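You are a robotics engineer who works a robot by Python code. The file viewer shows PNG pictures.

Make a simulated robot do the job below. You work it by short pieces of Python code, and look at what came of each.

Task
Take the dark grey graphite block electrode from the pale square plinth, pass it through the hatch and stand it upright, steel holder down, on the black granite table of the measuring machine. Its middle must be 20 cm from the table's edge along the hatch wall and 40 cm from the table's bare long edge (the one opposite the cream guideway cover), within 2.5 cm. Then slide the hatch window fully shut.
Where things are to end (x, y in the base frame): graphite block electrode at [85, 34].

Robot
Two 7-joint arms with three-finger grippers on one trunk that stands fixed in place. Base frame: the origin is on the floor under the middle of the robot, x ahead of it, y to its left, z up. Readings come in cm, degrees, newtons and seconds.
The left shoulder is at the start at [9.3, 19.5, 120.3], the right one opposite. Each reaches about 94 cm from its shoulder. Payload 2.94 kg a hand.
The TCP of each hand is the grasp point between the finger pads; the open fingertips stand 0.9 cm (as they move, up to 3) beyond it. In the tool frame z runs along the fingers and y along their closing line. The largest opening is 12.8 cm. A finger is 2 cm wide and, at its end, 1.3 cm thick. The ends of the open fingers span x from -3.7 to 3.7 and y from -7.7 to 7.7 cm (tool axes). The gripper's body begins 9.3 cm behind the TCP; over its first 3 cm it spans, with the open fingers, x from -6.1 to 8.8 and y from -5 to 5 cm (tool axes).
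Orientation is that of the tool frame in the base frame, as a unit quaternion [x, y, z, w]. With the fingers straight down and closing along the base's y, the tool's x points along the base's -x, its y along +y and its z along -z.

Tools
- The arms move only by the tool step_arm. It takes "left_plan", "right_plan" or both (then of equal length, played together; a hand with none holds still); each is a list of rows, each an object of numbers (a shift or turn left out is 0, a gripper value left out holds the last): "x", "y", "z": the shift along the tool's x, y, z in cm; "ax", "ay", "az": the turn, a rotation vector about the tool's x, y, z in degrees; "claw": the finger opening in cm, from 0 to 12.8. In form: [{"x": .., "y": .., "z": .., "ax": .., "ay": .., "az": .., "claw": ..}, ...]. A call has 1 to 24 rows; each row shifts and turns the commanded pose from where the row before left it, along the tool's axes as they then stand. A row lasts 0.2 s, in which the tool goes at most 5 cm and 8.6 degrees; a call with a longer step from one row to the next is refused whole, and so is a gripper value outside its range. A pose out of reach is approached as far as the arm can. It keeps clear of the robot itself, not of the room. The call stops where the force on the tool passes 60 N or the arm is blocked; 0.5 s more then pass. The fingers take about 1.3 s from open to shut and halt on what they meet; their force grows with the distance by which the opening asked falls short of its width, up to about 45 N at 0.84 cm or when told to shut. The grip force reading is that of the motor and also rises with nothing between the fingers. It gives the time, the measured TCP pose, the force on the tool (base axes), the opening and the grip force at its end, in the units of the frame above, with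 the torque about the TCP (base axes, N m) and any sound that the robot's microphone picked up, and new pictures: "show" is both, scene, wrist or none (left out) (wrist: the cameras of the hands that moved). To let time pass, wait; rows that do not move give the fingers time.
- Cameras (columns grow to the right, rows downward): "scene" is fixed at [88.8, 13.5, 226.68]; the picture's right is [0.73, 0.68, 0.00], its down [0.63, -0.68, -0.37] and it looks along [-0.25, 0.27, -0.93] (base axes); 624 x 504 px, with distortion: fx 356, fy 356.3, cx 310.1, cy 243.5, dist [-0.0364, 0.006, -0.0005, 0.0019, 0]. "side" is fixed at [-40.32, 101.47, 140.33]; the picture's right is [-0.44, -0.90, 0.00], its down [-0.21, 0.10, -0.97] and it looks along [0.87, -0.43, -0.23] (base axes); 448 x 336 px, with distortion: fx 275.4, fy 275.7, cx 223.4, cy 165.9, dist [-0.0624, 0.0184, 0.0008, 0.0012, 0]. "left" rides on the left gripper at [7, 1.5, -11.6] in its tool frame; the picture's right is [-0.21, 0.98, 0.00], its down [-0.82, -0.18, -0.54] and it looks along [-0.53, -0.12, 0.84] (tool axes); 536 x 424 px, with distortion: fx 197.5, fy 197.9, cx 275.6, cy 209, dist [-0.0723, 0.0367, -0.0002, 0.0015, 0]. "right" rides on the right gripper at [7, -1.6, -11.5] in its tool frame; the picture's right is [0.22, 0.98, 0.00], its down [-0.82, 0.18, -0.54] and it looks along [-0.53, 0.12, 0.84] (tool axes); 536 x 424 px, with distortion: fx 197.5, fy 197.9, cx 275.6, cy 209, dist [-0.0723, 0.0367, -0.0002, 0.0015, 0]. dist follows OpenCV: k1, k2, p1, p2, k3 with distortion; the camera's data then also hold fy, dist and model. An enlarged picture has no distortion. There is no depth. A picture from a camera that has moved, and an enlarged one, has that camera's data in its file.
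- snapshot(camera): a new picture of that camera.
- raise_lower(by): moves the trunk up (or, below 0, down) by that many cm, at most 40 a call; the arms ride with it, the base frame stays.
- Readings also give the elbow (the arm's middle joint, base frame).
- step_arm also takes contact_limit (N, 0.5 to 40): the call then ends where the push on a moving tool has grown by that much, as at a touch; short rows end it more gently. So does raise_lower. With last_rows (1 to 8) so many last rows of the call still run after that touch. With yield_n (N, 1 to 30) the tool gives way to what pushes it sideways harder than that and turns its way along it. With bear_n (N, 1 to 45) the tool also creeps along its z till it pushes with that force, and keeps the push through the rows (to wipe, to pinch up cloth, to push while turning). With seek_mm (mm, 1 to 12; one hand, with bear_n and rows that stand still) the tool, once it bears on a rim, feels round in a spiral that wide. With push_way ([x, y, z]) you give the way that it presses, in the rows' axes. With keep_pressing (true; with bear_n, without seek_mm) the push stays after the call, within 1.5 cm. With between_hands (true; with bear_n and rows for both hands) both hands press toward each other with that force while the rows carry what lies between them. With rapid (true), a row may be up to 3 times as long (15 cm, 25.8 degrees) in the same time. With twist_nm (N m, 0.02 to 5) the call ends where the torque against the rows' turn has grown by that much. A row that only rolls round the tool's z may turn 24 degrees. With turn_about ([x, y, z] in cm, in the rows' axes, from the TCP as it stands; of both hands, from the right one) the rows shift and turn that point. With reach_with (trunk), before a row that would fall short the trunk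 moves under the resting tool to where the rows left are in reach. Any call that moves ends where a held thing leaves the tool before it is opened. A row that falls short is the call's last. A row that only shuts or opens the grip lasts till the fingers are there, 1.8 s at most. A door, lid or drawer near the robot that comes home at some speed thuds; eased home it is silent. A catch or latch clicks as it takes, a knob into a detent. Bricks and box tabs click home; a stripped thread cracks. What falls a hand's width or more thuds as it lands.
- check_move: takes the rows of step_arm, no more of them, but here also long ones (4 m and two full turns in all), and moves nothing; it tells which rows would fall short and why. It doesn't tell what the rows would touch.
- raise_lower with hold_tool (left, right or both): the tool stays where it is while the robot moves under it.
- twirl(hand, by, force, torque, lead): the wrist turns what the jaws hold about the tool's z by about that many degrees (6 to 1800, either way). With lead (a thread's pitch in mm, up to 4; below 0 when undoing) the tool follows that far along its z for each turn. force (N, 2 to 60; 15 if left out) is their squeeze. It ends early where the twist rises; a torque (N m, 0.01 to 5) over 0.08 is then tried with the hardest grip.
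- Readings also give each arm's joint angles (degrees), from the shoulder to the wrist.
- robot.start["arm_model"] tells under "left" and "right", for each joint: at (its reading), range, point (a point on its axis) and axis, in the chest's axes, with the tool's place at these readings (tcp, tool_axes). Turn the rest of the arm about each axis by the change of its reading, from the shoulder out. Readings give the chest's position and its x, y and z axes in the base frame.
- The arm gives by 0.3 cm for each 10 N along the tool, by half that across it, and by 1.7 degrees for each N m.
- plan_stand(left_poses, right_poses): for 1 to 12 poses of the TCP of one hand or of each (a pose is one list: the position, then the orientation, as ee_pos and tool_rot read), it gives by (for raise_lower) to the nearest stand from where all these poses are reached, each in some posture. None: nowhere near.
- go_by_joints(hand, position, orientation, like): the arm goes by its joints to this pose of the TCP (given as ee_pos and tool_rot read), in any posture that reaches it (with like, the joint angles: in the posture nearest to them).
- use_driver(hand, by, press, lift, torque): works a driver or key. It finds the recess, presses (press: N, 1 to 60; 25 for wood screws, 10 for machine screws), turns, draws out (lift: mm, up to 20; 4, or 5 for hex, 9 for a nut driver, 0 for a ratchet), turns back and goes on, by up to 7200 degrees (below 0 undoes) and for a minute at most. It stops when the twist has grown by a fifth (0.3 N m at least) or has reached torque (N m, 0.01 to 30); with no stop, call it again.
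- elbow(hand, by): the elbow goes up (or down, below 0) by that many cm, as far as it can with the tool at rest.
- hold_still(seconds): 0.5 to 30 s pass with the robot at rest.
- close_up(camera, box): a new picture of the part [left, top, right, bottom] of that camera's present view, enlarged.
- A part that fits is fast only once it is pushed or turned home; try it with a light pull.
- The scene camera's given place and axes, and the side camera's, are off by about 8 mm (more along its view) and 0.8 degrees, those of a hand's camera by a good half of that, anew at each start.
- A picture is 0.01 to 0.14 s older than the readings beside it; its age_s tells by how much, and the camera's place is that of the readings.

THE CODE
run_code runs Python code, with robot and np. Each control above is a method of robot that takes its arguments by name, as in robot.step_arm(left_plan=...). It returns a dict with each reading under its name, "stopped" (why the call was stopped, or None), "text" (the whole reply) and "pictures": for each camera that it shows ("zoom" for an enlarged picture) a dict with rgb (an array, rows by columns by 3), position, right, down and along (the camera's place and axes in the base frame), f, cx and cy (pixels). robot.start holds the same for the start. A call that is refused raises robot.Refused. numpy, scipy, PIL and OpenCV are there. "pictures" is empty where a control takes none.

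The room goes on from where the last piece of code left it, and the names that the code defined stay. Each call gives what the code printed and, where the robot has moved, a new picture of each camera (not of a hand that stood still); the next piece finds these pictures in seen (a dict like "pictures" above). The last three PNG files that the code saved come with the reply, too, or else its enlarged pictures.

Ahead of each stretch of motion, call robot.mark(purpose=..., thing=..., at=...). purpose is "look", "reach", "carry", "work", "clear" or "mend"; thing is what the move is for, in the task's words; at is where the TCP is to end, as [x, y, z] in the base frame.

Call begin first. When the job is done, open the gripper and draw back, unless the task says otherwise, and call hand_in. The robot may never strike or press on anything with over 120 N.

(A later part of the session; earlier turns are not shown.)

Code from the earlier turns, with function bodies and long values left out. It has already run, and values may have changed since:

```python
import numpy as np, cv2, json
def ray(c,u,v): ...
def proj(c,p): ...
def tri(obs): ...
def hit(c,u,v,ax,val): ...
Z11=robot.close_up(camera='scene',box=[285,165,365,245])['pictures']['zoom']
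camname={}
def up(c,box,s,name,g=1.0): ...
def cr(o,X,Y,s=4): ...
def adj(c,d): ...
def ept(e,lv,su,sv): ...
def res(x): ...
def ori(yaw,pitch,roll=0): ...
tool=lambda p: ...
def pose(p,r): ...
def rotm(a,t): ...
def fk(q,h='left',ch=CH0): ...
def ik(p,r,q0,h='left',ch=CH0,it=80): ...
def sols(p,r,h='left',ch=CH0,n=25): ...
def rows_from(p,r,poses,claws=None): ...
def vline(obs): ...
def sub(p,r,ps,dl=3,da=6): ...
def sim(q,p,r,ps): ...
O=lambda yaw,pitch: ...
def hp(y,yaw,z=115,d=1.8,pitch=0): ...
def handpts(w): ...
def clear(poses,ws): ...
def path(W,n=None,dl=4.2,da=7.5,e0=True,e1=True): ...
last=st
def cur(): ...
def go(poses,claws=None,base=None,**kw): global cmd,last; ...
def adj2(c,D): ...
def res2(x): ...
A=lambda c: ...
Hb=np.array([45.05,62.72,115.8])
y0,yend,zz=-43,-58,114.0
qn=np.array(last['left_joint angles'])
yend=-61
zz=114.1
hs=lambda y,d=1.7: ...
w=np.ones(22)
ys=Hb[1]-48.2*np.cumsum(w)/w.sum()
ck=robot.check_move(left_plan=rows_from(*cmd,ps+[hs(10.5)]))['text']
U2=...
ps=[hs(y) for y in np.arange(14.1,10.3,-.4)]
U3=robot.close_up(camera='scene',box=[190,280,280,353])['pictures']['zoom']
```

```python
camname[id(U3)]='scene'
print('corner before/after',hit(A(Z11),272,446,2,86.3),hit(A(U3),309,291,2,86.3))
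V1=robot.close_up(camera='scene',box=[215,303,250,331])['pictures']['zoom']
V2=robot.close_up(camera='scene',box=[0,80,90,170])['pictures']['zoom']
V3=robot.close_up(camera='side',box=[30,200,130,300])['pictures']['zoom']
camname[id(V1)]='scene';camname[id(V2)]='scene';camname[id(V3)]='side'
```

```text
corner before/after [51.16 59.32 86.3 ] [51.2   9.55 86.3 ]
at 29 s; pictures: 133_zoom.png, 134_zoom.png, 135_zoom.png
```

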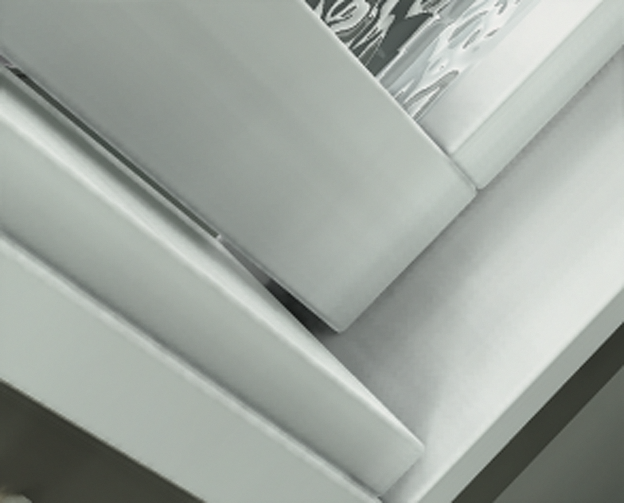

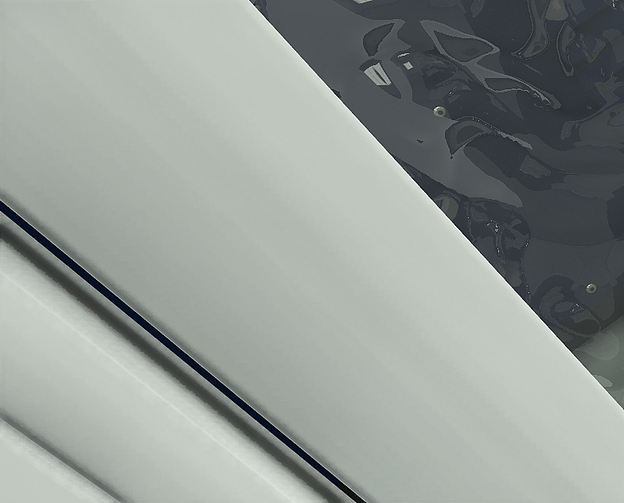

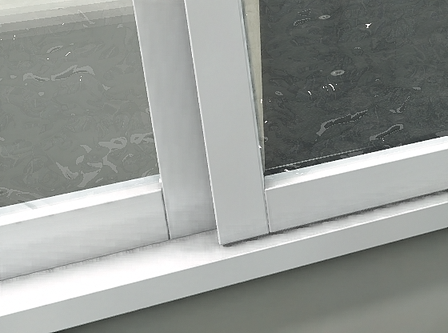

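```python
pb=hs(12.6)[0].copy();pb[1]=cur()[0][1]-.25;rb=hs(12.6)[1]
ps=[(pb-[0,d,0],rb) for d in np.arange(.25,2.6,.25)]
go(ps,base=(pb,rb),contact_limit=27)
V4=robot.close_up(camera='scene',box=[215,303,250,331])['pictures']['zoom']
V5=robot.close_up(camera='scene',box=[0,80,90,170])['pictures']['zoom']
```

```text
t: 31.2
left_ee_pos: [44.55, 14.07, 114.16]
left_tool_rot: [0.613, -0.352, 0.612, 0.355]
left_contact_force: [-2.7, 9.4, -0.9]
left_ft_torque: [-0.4, -0.45, 0.06]
left_width: 1.16
left_finger_force: 45.0
left_joint angles: [20.4, 38.6, 27.4, 141.0, 101.3, -54.7, 151.1]
left_elbow: [8.82, 42.69, 91.53]
right_ee_pos: [41.24, 1.8, 135.69]
right_tool_rot: [-0.001, 1.0, -0.001, 0.0]
right_contact_force: [-0.5, 0.1, -0.1]
right_ft_torque: [-0.03, 0.01, -0.02]
right_width: 12.79
right_finger_force: 0.0
right_joint angles: [146.5, 51.3, -59.4, 94.2, -52.2, 115.2, -90.4]
right_elbow: [38.82, -28.16, 143.35]
left joints allow a turn about the tool's z of: [320.0, -70.0]
trunk travel left (down, up): [-41.9, 12.8]
chest position: [5.31, 0.13, 121.0]
chest axes: [[0.8879, -0.0008, -0.4601], [0.0, 1.0, -0.0017], [0.4601, 0.0015, 0.8879]]
stopped in row 7 (left hand): the force on the tool changed by as much as was asked; the commanded pose now lies on the row's line, as far along as the tool got
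err [0.2  2.74 0.06] [ 1.02  0.05 -0.25]
at 31 s; pictures: scene, left, side, 137_zoom.png, 138_zoom.png
```

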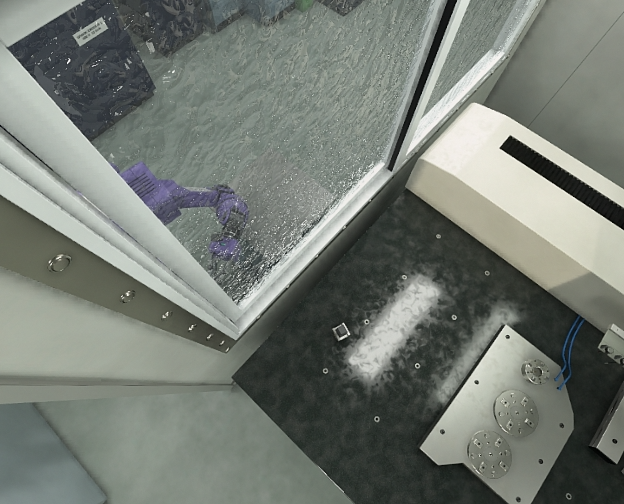

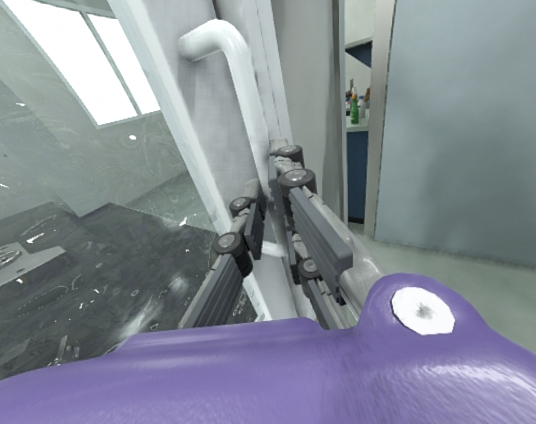

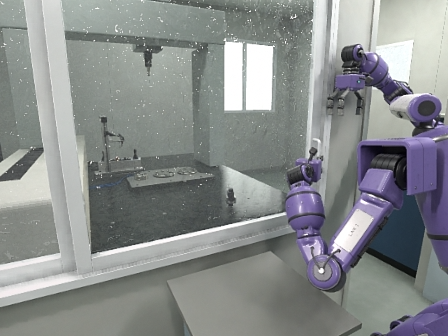

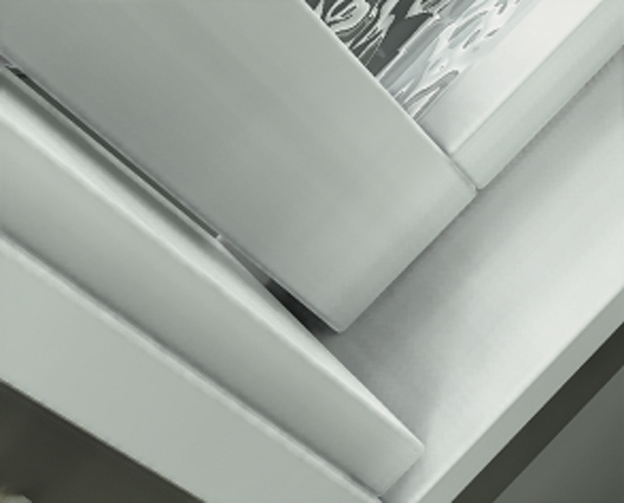

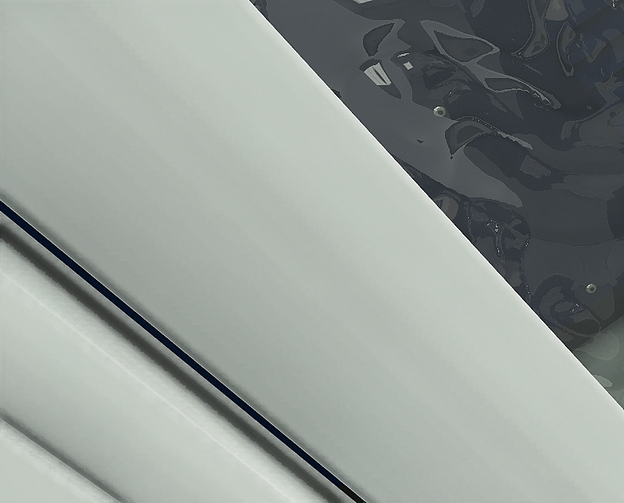

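```python
pb=hs(12.6)[0].copy();pb[1]=cur()[0][1]-.35
zt=rb.apply([0,0,1])
ps=[(pb,rb)]+[(pb-zt*d,rb) for d in(.8,2.6,5.4,8.6,11.4,13.2,14)]
cl=[3.2,3.2,3.2,3.2,9,9,9,9]
ck=robot.check_move(left_plan=rows_from(pb,rb,ps,cl))['text'];print(ck,clear(ps[4:],cl[4:]))
sim(np.array(last['left_joint angles']),pb,rb,ps[1:])
if ck.startswith('every'):
    robot.mark(purpose='clear',thing='hatch window',at=[float(a) for a in ps[-1][0]])
    go(ps,cl,base=(pb,rb))
    V6=robot.close_up(camera='scene',box=[215,303,250,331])['pictures']['zoom']
    V7=robot.close_up(camera='scene',box=[305,300,385,365])['pictures']['zoom']
    V8=robot.close_up(camera='side',box=[198,170,262,218])['pictures']['zoom']
```

```text
every row is in reach {'plinth': 27.6, 'sill': 22.4, 'jamb': 12.2, 'sash': 20.1, 'handle': 17.6, 'table': 33.2, 'rhand': 17.2}
1 [ 44.  14. 114.] [ 20.  38.  29. 140. 104. -56. 149.] el [ 9. 43. 91.] wr [ 32.  35. 114.] 29.7 0.0
2 [ 43.  16. 114.] [ 18.  38.  32. 140. 107. -58. 147.] el [ 7. 43. 92.] wr [ 32.  37. 114.] 29.9 0.0
3 [ 42.  18. 114.] [ 15.  37.  37. 139. 113. -61. 144.] el [ 5. 43. 92.] wr [ 30.  39. 114.] 30.4 0.0
4 [ 40.  21. 114.] [ 12.  36.  43. 138. 118. -65. 141.] el [ 3. 43. 92.] wr [ 29.  42. 114.] 31.3 0.0
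5 [ 39.  24. 114.] [ 10.  36.  47. 136. 123. -68. 138.] el [ 2. 43. 92.] wr [ 27.  45. 114.] 32.3 0.0
6 [ 38.  25. 114.] [  9.  36.  50. 134. 125. -71. 137.] el [ 1. 43. 92.] wr [ 26.  46. 114.] 33.0 0.0
7 [ 38.  26. 114.] [  8.  35.  51. 134. 126. -72. 136.] el [ 1. 43. 92.] wr [ 26.  47. 114.] 33.3 0.0
t: 34.4
left_ee_pos: [37.58, 25.78, 114.32]
left_tool_rot: [0.609, -0.359, 0.609, 0.359]
left_contact_force: [-0.9, 0.3, 0.0]
left_ft_torque: [-0.01, 0.0, 0.0]
left_width: 9.02
left_finger_force: 0.0
left_joint angles: [8.7, 35.4, 51.4, 134.0, 126.0, -71.7, 137.3]
left_elbow: [1.02, 42.65, 92.2]
right_ee_pos: [41.45, 1.59, 135.73]
right_tool_rot: [0.0, 1.0, 0.001, 0.0]
right_contact_force: [-0.1, -0.4, 0.1]
right_ft_torque: [-0.01, -0.02, -0.03]
right_width: 12.79
right_finger_force: 0.1
right_joint angles: [146.5, 51.3, -59.4, 94.2, -52.2, 115.2, -90.4]
right_elbow: [38.82, -28.16, 143.35]
left joints allow a turn about the tool's z of: [330.0, -70.0]
trunk travel left (down, up): [-41.9, 12.8]
chest position: [5.11, -0.05, 121.11]
chest axes: [[0.8881, 0.0, -0.4597], [0.0, 1.0, 0.0], [0.4597, 0.0, 0.8881]]
err [ 0.02 -0.18  0.22] [-0.04 -0.    0.  ]
at 34 s; pictures: scene, left, side, 142_zoom.png, 143_zoom.png, 144_zoom.png
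```

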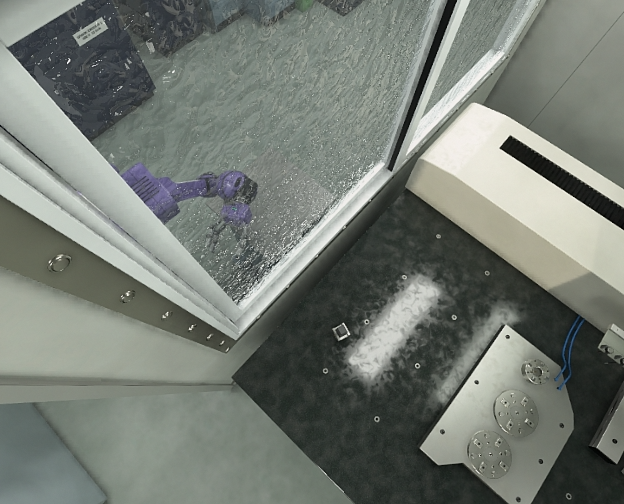

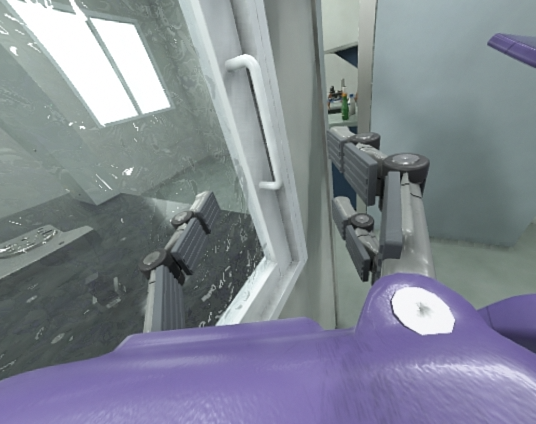

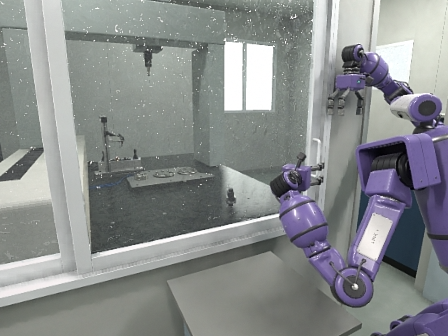

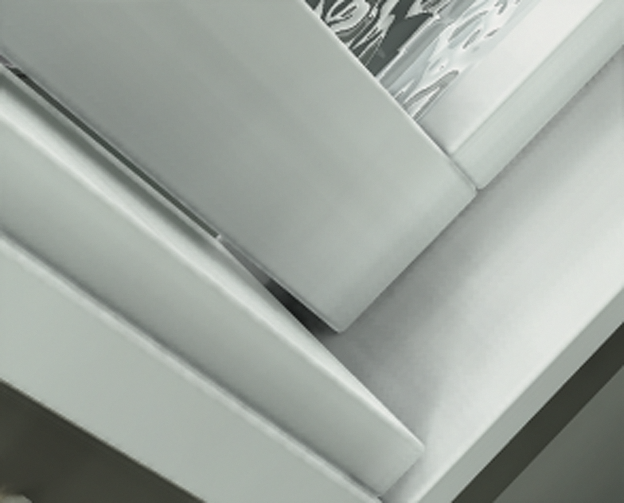

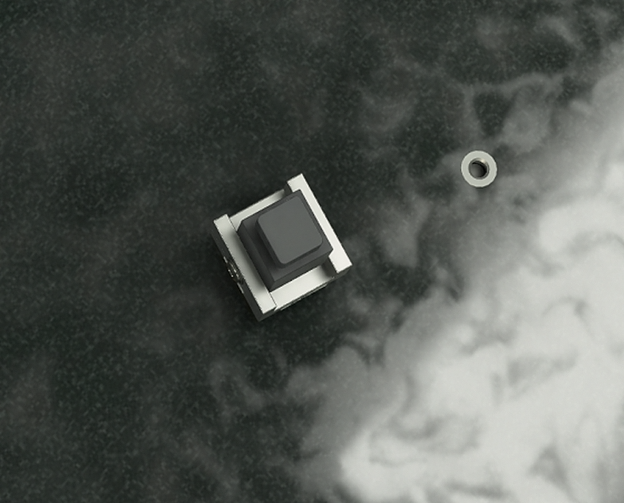

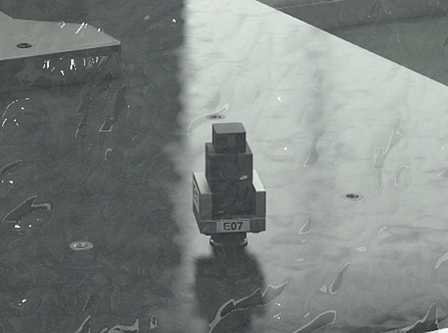

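Request:
hand_in()

```text
Handed in.
```

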